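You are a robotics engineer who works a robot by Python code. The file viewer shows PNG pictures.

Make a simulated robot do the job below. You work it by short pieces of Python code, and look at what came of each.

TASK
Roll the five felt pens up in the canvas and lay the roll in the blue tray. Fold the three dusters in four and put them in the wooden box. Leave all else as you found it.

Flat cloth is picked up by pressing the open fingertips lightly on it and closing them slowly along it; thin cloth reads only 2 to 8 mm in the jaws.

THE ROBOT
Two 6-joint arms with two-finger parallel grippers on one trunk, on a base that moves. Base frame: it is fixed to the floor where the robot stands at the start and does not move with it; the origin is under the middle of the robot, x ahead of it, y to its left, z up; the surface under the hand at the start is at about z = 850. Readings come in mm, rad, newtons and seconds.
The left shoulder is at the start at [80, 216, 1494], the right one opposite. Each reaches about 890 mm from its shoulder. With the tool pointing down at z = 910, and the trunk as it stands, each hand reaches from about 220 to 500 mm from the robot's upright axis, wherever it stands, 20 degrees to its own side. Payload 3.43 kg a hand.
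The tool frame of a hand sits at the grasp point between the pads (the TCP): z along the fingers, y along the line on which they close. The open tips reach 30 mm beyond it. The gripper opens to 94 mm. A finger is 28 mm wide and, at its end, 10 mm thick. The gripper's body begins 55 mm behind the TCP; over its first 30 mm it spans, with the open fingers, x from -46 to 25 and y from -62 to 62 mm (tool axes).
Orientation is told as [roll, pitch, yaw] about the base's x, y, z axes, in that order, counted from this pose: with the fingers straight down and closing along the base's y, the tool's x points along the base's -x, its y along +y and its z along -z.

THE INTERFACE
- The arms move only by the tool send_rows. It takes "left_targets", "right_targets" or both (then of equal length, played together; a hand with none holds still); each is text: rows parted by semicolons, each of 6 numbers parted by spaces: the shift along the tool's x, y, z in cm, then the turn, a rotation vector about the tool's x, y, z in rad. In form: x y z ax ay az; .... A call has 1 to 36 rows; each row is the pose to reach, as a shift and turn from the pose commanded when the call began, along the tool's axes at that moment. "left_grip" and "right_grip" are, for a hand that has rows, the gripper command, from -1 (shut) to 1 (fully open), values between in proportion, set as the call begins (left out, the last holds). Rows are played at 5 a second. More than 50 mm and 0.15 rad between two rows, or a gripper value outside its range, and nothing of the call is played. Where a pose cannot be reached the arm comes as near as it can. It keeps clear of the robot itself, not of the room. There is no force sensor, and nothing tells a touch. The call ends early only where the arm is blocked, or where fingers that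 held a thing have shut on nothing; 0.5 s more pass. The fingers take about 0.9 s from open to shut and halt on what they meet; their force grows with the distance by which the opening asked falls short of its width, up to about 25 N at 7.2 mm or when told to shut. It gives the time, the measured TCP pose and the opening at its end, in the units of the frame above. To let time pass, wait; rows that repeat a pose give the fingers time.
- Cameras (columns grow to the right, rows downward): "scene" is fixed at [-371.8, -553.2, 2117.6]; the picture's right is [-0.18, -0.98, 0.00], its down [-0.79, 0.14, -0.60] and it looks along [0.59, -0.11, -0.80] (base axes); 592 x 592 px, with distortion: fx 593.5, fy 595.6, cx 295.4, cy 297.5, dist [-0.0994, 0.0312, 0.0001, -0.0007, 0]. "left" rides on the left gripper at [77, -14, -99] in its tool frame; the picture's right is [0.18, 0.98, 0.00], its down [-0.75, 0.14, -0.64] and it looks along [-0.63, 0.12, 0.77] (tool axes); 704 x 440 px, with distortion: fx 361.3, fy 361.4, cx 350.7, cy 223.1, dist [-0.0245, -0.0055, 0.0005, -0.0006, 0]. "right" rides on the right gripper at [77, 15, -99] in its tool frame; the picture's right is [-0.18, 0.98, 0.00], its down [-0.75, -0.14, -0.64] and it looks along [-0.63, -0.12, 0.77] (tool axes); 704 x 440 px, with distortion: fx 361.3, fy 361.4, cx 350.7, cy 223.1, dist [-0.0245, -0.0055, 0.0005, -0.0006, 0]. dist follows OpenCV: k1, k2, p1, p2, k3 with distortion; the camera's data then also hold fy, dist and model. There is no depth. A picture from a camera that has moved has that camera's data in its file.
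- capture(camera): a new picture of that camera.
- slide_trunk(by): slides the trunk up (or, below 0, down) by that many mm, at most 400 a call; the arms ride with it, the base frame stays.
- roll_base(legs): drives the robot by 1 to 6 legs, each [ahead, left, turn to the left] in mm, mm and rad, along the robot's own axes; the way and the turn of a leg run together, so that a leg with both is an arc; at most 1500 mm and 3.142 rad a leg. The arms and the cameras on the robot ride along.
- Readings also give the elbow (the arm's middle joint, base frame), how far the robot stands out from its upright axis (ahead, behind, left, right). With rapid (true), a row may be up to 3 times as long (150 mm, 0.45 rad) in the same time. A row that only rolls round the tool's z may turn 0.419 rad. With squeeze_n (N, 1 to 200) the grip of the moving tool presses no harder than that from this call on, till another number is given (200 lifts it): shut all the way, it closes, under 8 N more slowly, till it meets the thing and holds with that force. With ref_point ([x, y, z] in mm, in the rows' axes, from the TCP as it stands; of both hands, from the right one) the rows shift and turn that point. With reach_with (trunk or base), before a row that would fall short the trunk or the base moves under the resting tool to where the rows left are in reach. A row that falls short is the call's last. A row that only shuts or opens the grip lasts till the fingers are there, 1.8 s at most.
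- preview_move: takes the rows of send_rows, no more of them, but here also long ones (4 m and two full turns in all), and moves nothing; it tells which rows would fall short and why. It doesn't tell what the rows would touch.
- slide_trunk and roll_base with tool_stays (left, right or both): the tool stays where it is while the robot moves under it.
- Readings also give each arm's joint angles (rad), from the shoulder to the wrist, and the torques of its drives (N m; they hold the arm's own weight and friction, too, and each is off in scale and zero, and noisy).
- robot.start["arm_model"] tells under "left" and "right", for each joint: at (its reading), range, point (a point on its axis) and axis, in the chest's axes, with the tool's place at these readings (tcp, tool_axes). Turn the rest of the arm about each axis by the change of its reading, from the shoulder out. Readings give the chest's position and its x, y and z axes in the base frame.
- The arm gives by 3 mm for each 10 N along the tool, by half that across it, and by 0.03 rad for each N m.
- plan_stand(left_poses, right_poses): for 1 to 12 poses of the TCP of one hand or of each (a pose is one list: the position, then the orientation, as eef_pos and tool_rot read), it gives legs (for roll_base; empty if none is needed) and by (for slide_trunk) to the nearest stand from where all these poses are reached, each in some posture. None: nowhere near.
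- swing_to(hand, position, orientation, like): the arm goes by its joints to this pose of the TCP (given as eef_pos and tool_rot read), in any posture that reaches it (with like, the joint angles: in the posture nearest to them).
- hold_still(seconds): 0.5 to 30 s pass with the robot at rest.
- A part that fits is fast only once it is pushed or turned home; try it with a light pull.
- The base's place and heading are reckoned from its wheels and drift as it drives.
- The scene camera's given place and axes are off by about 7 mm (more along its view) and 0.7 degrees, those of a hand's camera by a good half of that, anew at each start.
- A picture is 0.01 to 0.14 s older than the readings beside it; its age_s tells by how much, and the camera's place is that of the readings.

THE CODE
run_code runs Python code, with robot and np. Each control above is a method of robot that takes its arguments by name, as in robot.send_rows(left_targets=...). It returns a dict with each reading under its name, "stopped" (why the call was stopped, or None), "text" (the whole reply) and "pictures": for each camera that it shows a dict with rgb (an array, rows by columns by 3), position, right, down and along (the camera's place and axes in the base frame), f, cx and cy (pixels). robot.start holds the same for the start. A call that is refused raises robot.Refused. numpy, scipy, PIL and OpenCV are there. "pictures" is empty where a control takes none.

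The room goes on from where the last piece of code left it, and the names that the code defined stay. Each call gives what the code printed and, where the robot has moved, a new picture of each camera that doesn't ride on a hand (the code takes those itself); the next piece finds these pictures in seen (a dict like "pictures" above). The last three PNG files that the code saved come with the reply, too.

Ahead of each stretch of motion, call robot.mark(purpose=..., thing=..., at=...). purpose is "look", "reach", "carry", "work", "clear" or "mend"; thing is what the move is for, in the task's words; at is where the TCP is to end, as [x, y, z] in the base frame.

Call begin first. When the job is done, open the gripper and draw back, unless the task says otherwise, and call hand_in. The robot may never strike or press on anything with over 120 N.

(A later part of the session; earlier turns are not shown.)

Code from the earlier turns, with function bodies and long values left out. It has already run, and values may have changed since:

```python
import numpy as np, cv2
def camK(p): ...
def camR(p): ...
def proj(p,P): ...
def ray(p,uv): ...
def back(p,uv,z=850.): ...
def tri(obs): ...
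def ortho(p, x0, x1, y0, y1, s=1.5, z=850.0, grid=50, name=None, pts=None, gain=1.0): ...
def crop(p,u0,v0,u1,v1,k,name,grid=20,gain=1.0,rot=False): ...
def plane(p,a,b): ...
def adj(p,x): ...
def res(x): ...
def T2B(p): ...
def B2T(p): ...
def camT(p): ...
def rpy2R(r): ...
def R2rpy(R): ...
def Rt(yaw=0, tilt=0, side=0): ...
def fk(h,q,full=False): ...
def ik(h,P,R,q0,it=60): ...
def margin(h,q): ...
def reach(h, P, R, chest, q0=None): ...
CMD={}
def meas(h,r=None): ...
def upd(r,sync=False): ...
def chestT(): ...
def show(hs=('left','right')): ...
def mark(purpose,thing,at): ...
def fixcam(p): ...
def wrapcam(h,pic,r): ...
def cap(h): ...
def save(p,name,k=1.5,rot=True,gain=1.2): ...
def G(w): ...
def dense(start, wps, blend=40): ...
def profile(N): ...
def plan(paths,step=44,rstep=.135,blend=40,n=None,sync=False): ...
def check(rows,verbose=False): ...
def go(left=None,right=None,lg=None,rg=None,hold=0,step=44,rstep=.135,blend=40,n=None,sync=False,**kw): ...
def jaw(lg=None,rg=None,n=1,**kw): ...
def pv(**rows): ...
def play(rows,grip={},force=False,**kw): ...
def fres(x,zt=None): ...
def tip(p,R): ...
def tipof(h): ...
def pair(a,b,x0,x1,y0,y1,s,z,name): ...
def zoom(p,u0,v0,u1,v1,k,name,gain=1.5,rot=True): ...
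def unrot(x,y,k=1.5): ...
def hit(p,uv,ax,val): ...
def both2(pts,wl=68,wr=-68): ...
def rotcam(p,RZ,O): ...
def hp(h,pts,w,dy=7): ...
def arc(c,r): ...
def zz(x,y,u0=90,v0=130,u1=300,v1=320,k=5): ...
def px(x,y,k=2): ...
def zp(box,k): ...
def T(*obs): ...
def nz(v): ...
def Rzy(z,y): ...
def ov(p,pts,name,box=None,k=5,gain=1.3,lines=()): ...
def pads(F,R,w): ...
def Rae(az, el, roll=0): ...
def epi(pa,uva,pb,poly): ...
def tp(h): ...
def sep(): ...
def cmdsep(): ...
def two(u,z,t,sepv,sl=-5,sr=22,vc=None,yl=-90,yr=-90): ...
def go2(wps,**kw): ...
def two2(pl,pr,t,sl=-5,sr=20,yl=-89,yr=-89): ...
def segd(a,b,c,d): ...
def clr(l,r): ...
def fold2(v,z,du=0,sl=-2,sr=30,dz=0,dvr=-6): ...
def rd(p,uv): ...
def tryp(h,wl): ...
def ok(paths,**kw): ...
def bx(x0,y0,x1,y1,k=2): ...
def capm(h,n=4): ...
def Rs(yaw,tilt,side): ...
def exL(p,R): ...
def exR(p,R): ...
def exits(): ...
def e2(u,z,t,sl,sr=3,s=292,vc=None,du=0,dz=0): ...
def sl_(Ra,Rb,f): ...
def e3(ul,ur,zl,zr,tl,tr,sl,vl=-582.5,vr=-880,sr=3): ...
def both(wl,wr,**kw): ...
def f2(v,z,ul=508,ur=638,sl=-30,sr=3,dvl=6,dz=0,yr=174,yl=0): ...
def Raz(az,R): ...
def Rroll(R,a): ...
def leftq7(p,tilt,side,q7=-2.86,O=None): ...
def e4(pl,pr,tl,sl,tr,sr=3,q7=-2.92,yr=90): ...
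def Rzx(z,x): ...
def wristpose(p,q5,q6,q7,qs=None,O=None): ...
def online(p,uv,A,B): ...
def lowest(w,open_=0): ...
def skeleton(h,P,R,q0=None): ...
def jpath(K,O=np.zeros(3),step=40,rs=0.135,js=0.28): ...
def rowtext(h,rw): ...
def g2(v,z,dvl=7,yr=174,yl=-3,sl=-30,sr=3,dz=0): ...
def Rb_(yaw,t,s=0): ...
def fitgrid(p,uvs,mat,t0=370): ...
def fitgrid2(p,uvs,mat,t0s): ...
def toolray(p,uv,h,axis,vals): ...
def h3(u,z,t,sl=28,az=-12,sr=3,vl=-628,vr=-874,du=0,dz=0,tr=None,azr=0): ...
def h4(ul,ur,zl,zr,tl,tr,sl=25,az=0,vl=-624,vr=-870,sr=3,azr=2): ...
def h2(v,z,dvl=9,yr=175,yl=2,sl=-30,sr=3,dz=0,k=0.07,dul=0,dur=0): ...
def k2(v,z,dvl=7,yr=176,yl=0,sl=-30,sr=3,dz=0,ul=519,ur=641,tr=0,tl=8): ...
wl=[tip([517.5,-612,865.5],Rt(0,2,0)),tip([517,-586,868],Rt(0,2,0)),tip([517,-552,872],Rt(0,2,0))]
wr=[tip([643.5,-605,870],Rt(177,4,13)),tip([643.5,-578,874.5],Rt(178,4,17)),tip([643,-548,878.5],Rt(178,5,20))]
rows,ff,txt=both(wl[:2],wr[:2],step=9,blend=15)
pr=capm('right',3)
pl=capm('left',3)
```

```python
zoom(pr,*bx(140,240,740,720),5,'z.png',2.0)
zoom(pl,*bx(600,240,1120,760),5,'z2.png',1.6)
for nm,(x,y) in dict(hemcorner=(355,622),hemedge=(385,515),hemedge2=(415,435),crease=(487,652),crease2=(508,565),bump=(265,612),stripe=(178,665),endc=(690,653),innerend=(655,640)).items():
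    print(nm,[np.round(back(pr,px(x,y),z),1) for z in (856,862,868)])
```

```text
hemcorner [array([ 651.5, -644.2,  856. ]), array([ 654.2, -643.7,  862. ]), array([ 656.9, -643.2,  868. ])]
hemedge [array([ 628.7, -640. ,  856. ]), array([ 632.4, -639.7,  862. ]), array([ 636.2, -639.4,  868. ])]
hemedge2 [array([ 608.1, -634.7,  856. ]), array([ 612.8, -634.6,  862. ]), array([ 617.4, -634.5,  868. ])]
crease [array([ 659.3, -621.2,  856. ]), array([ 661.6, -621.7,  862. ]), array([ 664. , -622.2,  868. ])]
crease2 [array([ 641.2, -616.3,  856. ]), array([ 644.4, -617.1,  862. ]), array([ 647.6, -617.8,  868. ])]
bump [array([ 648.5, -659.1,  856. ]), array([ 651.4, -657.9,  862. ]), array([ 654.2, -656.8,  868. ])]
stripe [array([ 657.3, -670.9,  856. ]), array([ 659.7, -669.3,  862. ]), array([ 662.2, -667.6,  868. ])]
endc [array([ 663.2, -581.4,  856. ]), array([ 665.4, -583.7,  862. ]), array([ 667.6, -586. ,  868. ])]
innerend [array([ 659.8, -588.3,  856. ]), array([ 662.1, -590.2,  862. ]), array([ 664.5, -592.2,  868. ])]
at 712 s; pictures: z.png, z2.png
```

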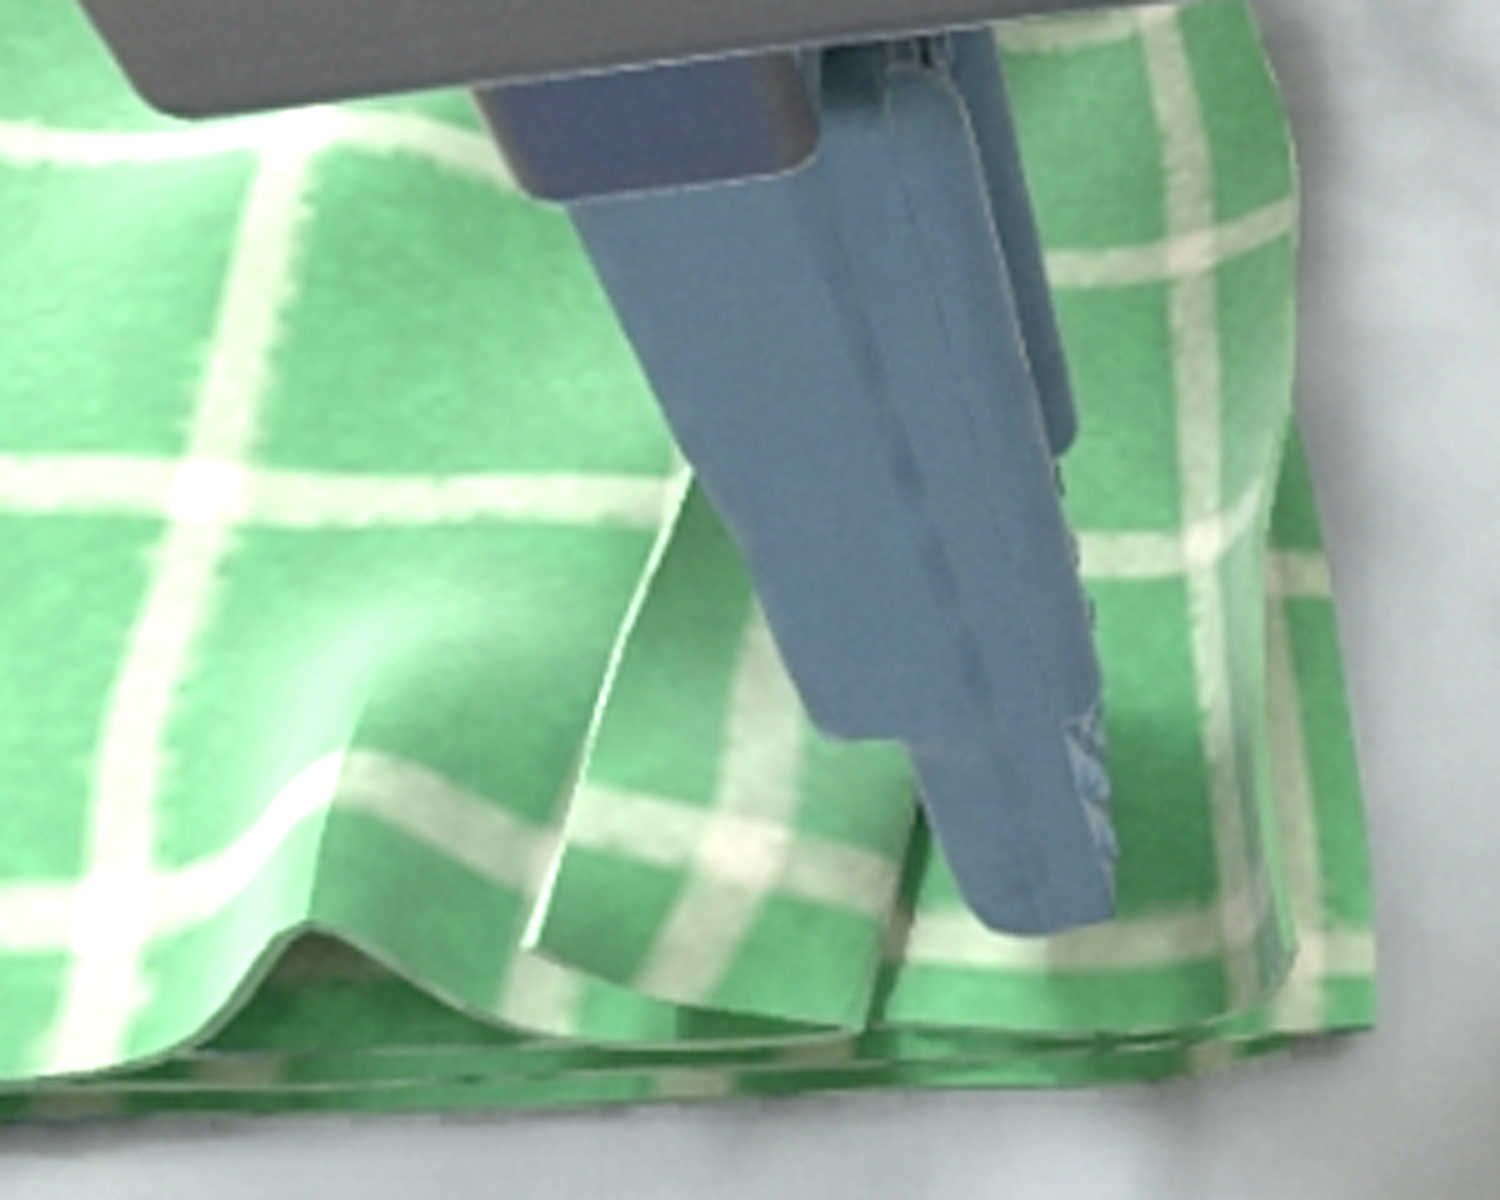

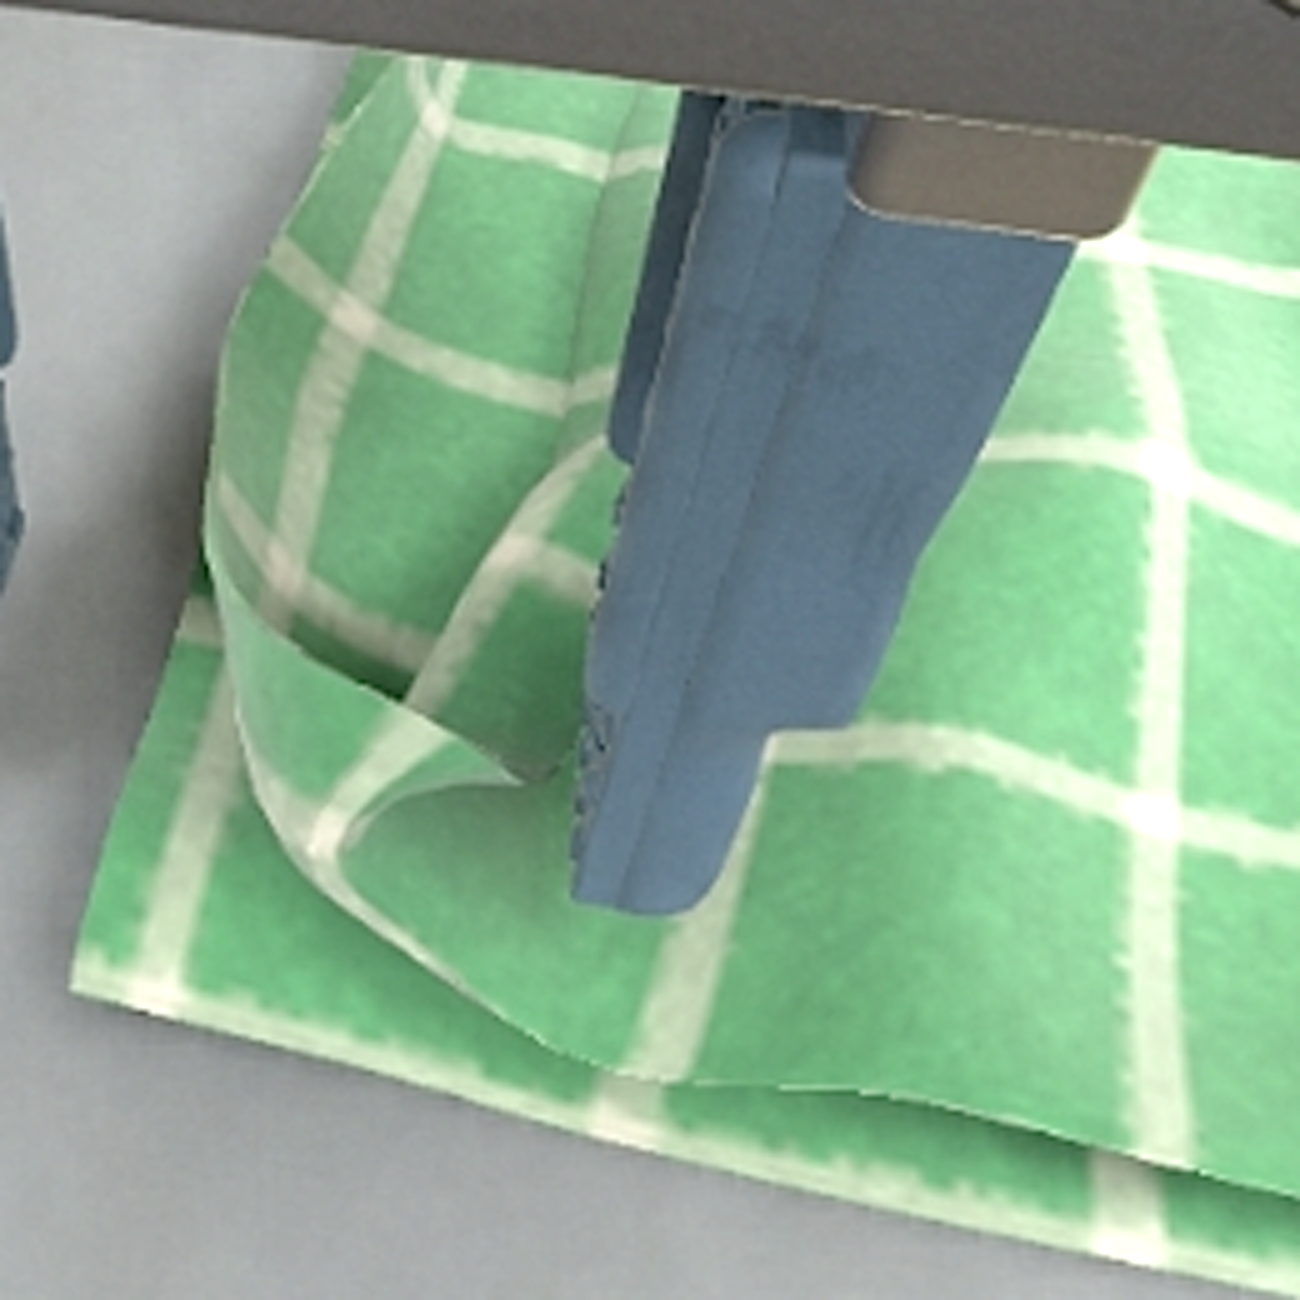

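```python
wl=[tip([517,-568,868],Rt(0,2,0)),tip([517,-550,869],Rt(0,2,0)),tip([516,-536,876],Rt(0,2,-2)),tip([512,-528,905],Rt(-3,2,-6))]
wr=[tip([643,-576,888],Rt(178,4,17)),tip([641,-586,903],Rt(178,4,14)),tip([636,-610,905],Rt(178,4,10)),tip([630,-632,902],Rt(178,4,6))]
rows,ff,txt=both(wl,wr,step=11,blend=15); print(ff,txt)
mark('work','green duster',wl[-1][0])
r=play(rows,{})
show()
pr=capm('right',2); pr=capm('right',3); pl=capm('left',2); pl=capm('left',3)
save(pl,'l.png',2); save(pr,'r.png',2)
```

```text
[123, 131, 138, 147, 157, 165, 172, 180, 185, 188] every row is in reach
left at [ 511.1 -525.   935.1] err [ 0.2 -0.1  0.3] [ 0.002 -0.002 -0.002] w 50.0 q [ 0.04 -0.09  0.    1.81  0.1  -1.68 -0.09]
right at [ 627.4 -634.7  931.8] err [-0.5  0.4  0. ] [0.003 0.005 0.004] w 50.2 q [-0.59  0.5   0.    1.    0.05 -1.39 -2.52]
t 714.9 stopped None chest [ 101.7 -734.1 1493.4]
motion px 0
motion px 0
motion px 0
motion px 0
at 715 s; pictures: scene, l.png, r.png
```

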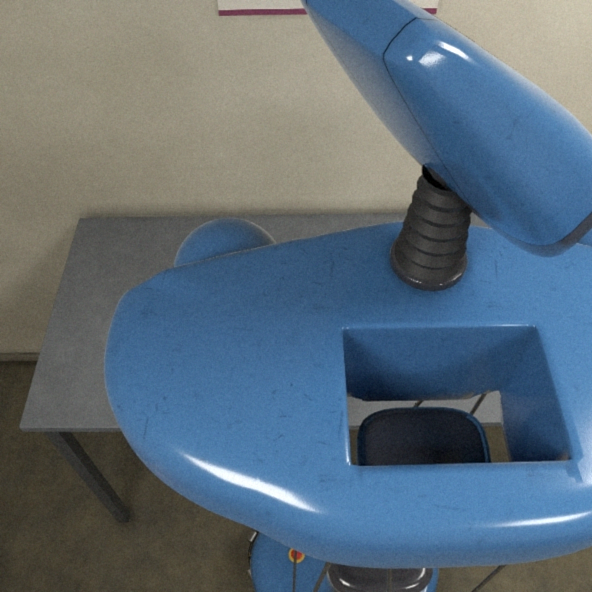

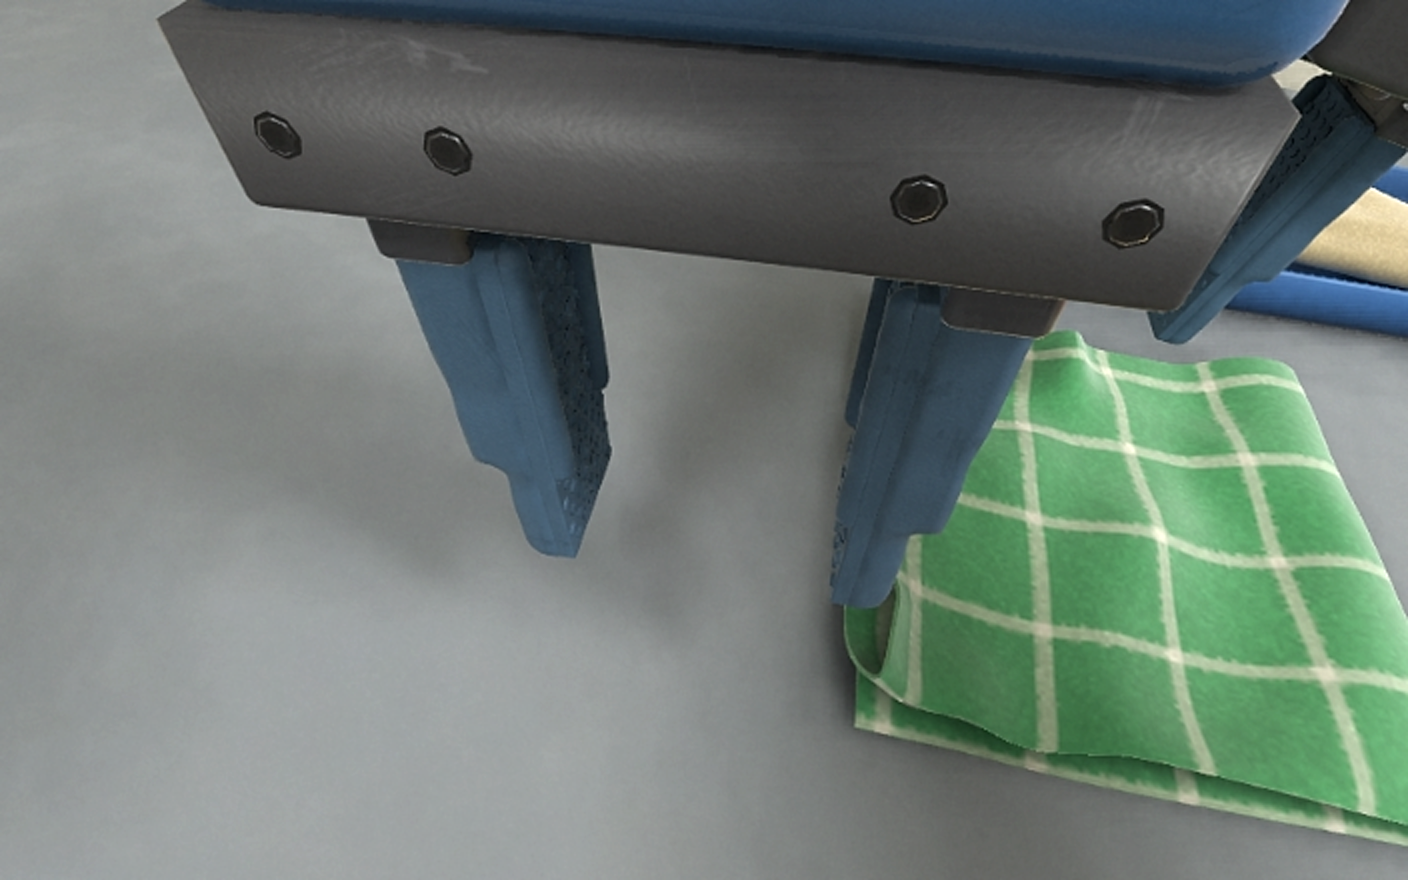

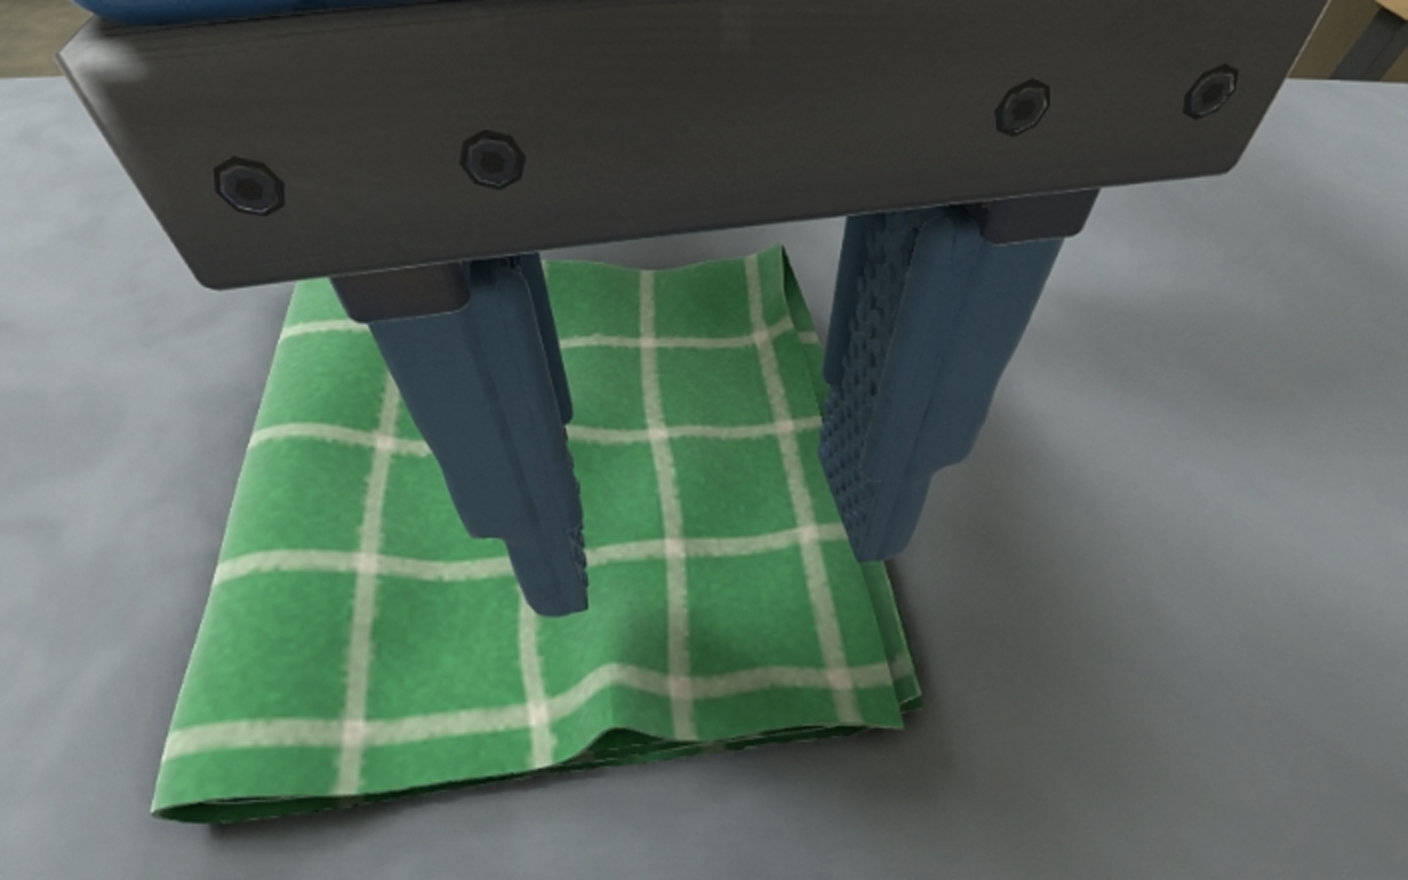

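```python
ortho(pr,440,740,-820,-500,s=3,z=858,name='o.png',gain=1.5)
ortho(pl,440,740,-820,-500,s=3,z=858,name='o2.png',gain=1.5)
for nm,(x,y) in dict(f0=(152,810),f1=(213,580),f2=(249,444),f3=(280,340),f4=(296,283)).items():
    print(nm,[np.round(back(pr,px(x,y),z),1) for z in (856,860,864)])
for nm,(x,y) in dict(f0=(1292,368),f1=(1336,470),f2=(1388,575)).items():
    print(nm,[np.round(back(pl,px(x,y),z),1) for z in (856,860,864)])
print(T((pr,px(352,729)),(pl,px(1210,386))),T((pr,px(366,564)),(pl,px(1246,459))),T((pr,px(384,441)),(pl,px(1278,564))),T((pr,px(676,547)),(pl,px(1024,427))),T((pr,px(657,434)),(pl,px(1034,520))))
```

```text
f0 [array([ 653.9, -748.6,  856. ]), array([ 655. , -746.7,  860. ]), array([ 656. , -744.7,  864. ])]
f1 [array([ 603., -745.,  856.]), array([ 605.2, -743.1,  860. ]), array([ 607.4, -741.2,  864. ])]
f2 [array([ 562.2, -742.5,  856. ]), array([ 565.4, -740.7,  860. ]), array([ 568.6, -738.8,  864. ])]
f3 [array([ 522.7, -739.3,  856. ]), array([ 526.8, -737.6,  860. ]), array([ 530.9, -735.8,  864. ])]
f4 [array([ 496.8, -737.6,  856. ]), array([ 501.5, -735.9,  860. ]), array([ 506.2, -734.2,  864. ])]
f0 [array([ 670.6, -757.4,  856. ]), array([ 665. , -752.1,  860. ]), array([ 659.4, -746.8,  864. ])]
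f1 [array([ 614.3, -750.4,  856. ]), array([ 610. , -745.3,  860. ]), array([ 605.7, -740.1,  864. ])]
f2 [array([ 569.8, -747.9,  856. ]), array([ 566.5, -742.8,  860. ]), array([ 563.2, -737.7,  864. ])]
(array([ 644.9, -710.3,  859.5]), array([0.5, 0.5])) (array([ 606.3, -708.9,  861.2]), array([0.5, 0.5])) (array([ 565.9, -707.3,  857. ]), array([0.5, 0.5])) (array([ 609.6, -632.6,  855.3]), array([0.9, 0.9])) (array([ 570.1, -630.4,  853.4]), array([0.7, 0.7]))
at 715 s; pictures: o.png, o2.png
```

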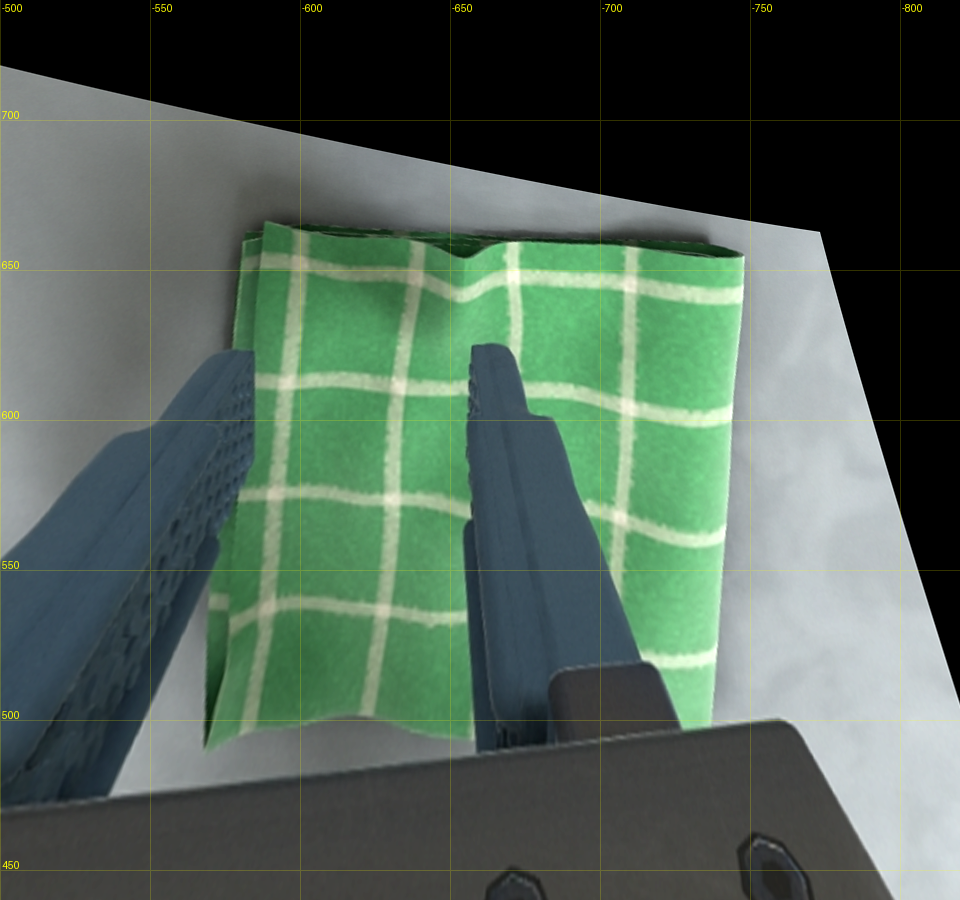

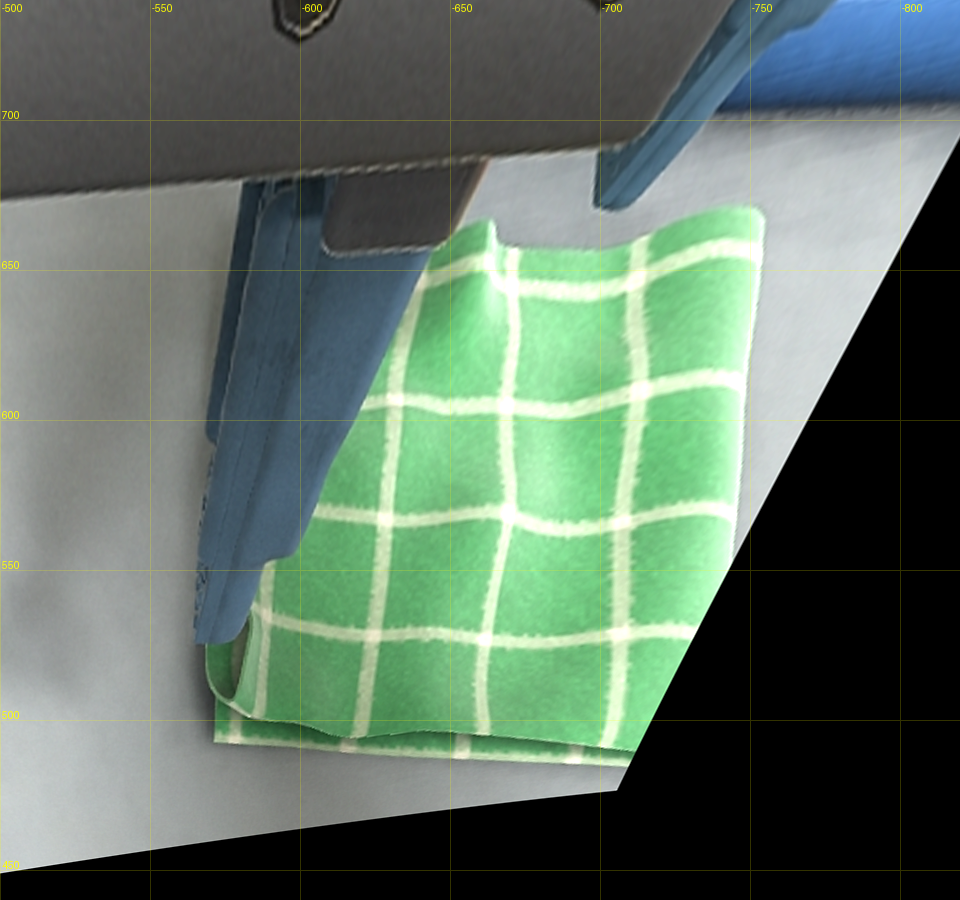

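```python
Rp=Rt(176,0,0)
wr=[tip([590,-700,900],Rt(177,1,2)),tip([572.5,-722,882],Rp),tip([572.5,-722,862],Rp),tip([572.5,-722,853.3],Rp)]
rows=plan({'right':wr},step=24,blend=15); check(rows,True); print(pv(**rows), clr(CMD['left'],wr[-1]))
mark('reach','green duster',wr[-1][0])
r=play(rows,{})
show()
pr=capm('right',2); pr=capm('right',3); pl=capm('left',2); pl=capm('left',3)
save(pl,'l.png',2); save(pr,'r.png',2)
```

```text
right 7 rows; margin 0.44 jump 0.09 end [-0.52  0.29  0.    1.18  0.   -1.47 -2.54]
every row is in reach {'el': 0.0, 'er': 0.0, 'ml': 0.32, 'mr': 0.46, 'ff': 234, 'fh': 234, 'hf': 222, 'hh': 213, 'q7': (np.float64(-0.08), np.float64(-2.54))}
left at [ 511.4 -524.8  934.8] err [ 0.5  0.  -0. ] [ 0.002 -0.002 -0.004] w 50.0 q [ 0.04 -0.09  0.    1.81  0.1  -1.68 -0.09]
right at [ 572.1 -721.5  884.2] err [-0.4  0.5  0.9] [0.005 0.007 0.   ] w 50.0 q [-0.52  0.29  0.    1.18  0.01 -1.48 -2.55]
t 716.6 stopped None chest [ 102.  -733.7 1493.4]
motion px 0
motion px 0
motion px 5365
motion px 64393
at 717 s; pictures: scene, l.png, r.png
```

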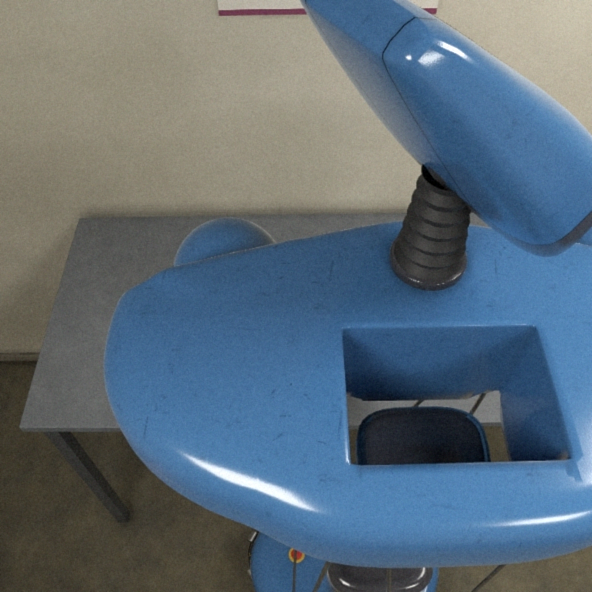

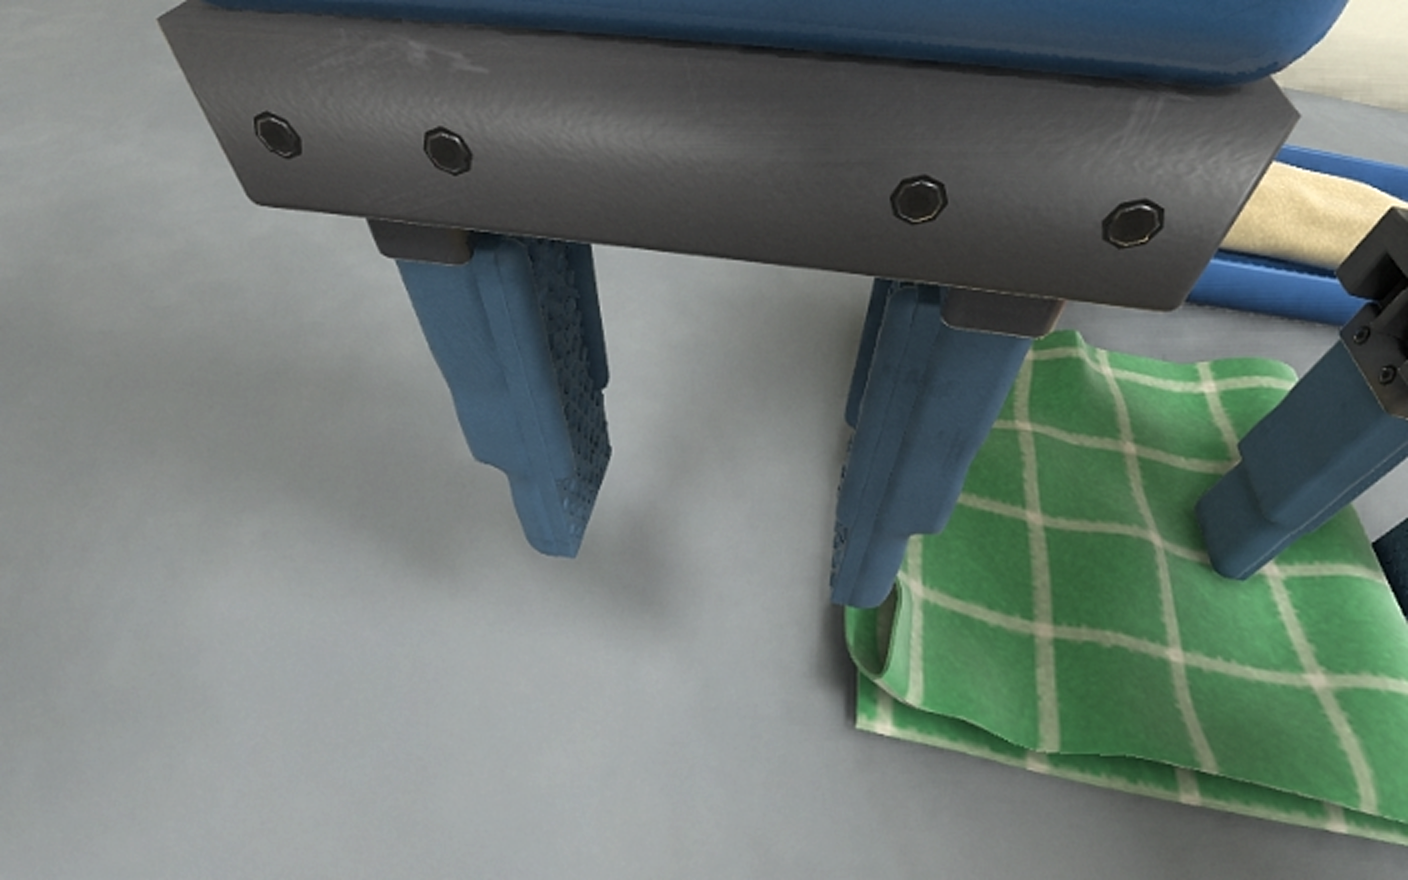

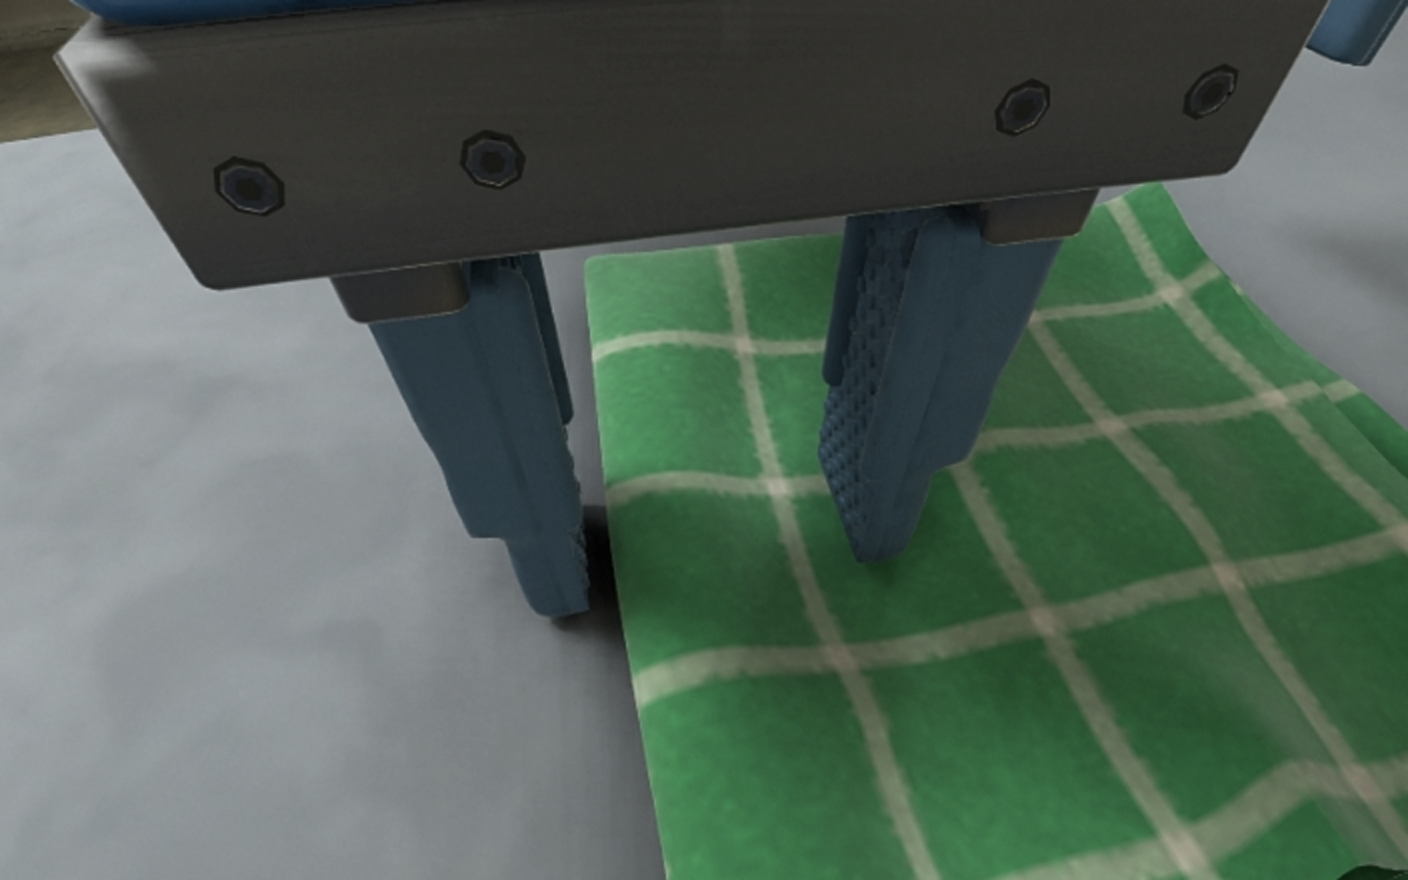

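```python
w=tip([573.2,-711,853.3],Rp)
mark('reach','green duster',w[0])
r=go(right=[w],rg=0,n=14,squeeze_n=7)
show(('right',))
pr=capm('right',2); pr=capm('right',3); pl=capm('left',2); pl=capm('left',3)
save(pr,'r.png',2)
zoom(pl,*bx(1000,300,1408,840),4,'z.png',1.5)
```

```text
right at [ 572.9 -710.8  884.5] err [-0.3  0.2  1.2] [-0.002  0.005  0.   ] w 12.2 q [-0.54  0.31  0.    1.15  0.   -1.47 -2.52]
t 722.3 stopped None chest [ 101.4 -734.1 1493.4]
motion px 0
motion px 0
motion px 4056
motion px 1521
at 722 s; pictures: scene, r.png, z.png
```

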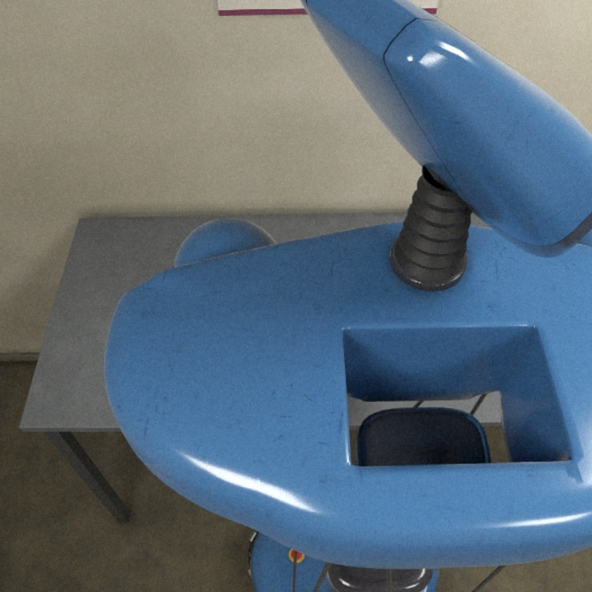

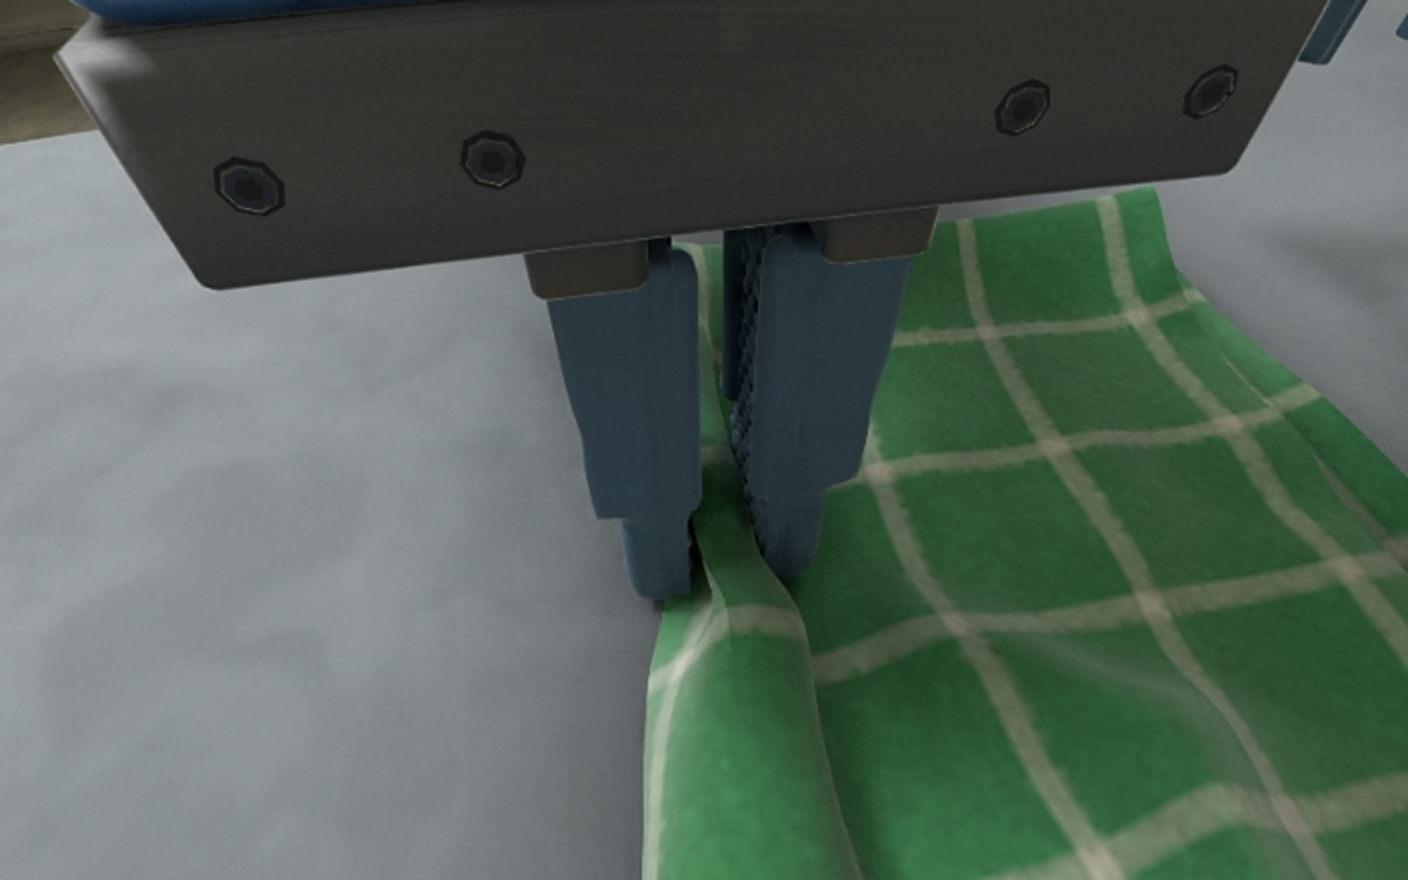

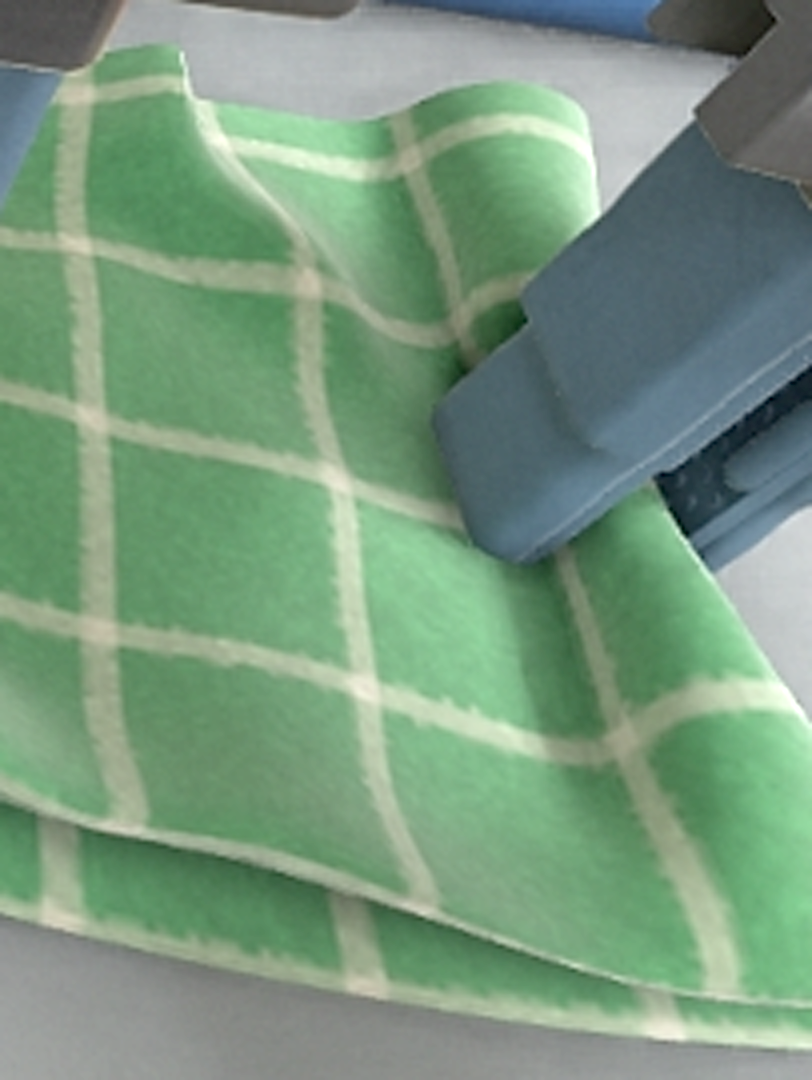

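```python
r=jaw(rg=0,squeeze_n=25)
show(('right',))
pr=capm('right',2); pr=capm('right',3)
zoom(pr,*bx(540,380,960,880),5,'z.png',2.4)
```

```text
right at [ 572.7 -710.4  884.7] err [-0.5  0.6  1.4] [-0.002  0.003  0.   ] w 10.3 q [-0.55  0.31  0.    1.15  0.   -1.47 -2.52]
t 723.2 stopped None chest [ 101.3 -734.1 1493.4]
motion px 0
motion px 88670
at 723 s; pictures: scene, z.png
```

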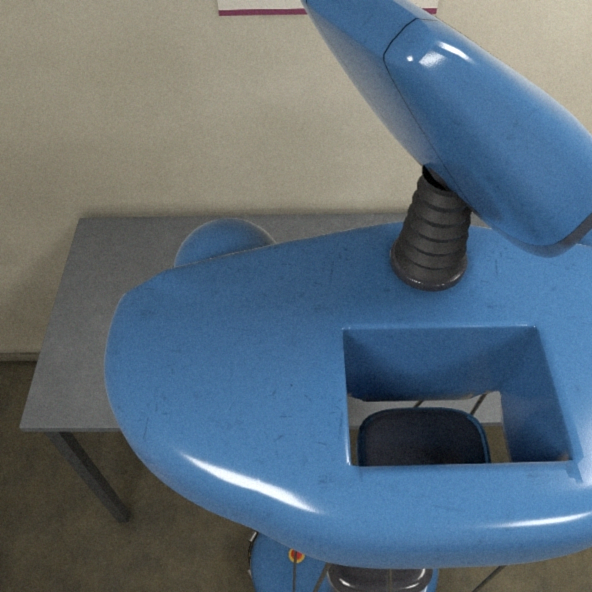

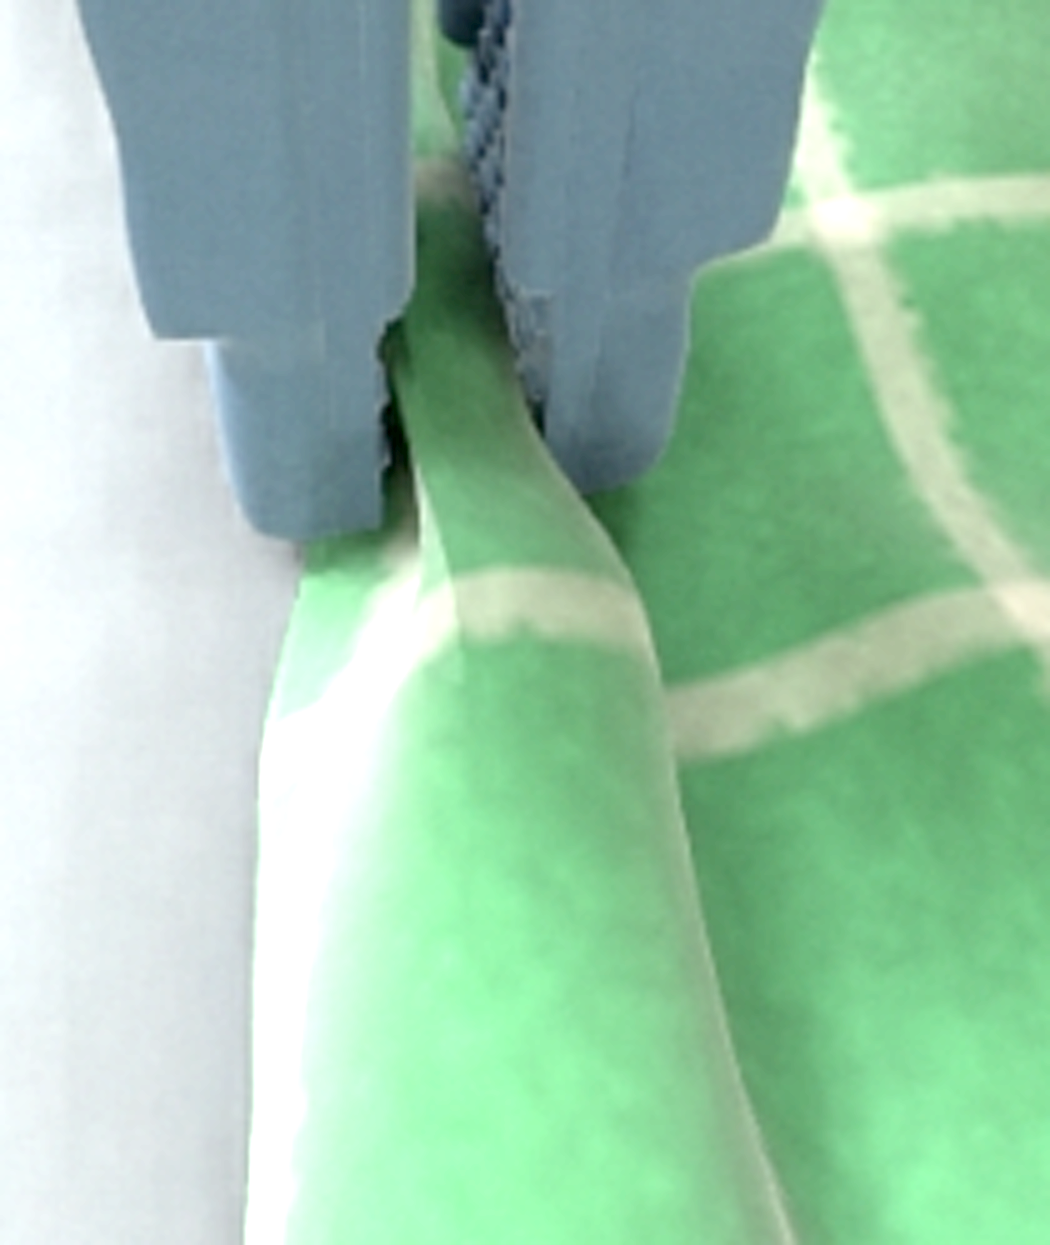

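```python
w=tip([573.4,-708,868],Rp)
mark('carry','green duster',w[0])
r=go(right=[w],n=5)
show(('right',))
pr=capm('right',2); pr=capm('right',3); pl=capm('left',2); pl=capm('left',3)
save(pr,'r.png',2)
zoom(pl,*bx(1000,300,1408,880),4,'z.png',1.5)
```

```text
right at [ 572.8 -706.9  898.7] err [-0.6  1.1  0.7] [-0.002  0.003  0.   ] w 10.1 q [-0.55  0.31  0.    1.2   0.   -1.52 -2.52]
t 724.5 stopped None chest [ 101.7 -733.9 1493.4]
motion px 0
motion px 0
motion px 8156
motion px 137504
at 725 s; pictures: scene, r.png, z.png
```

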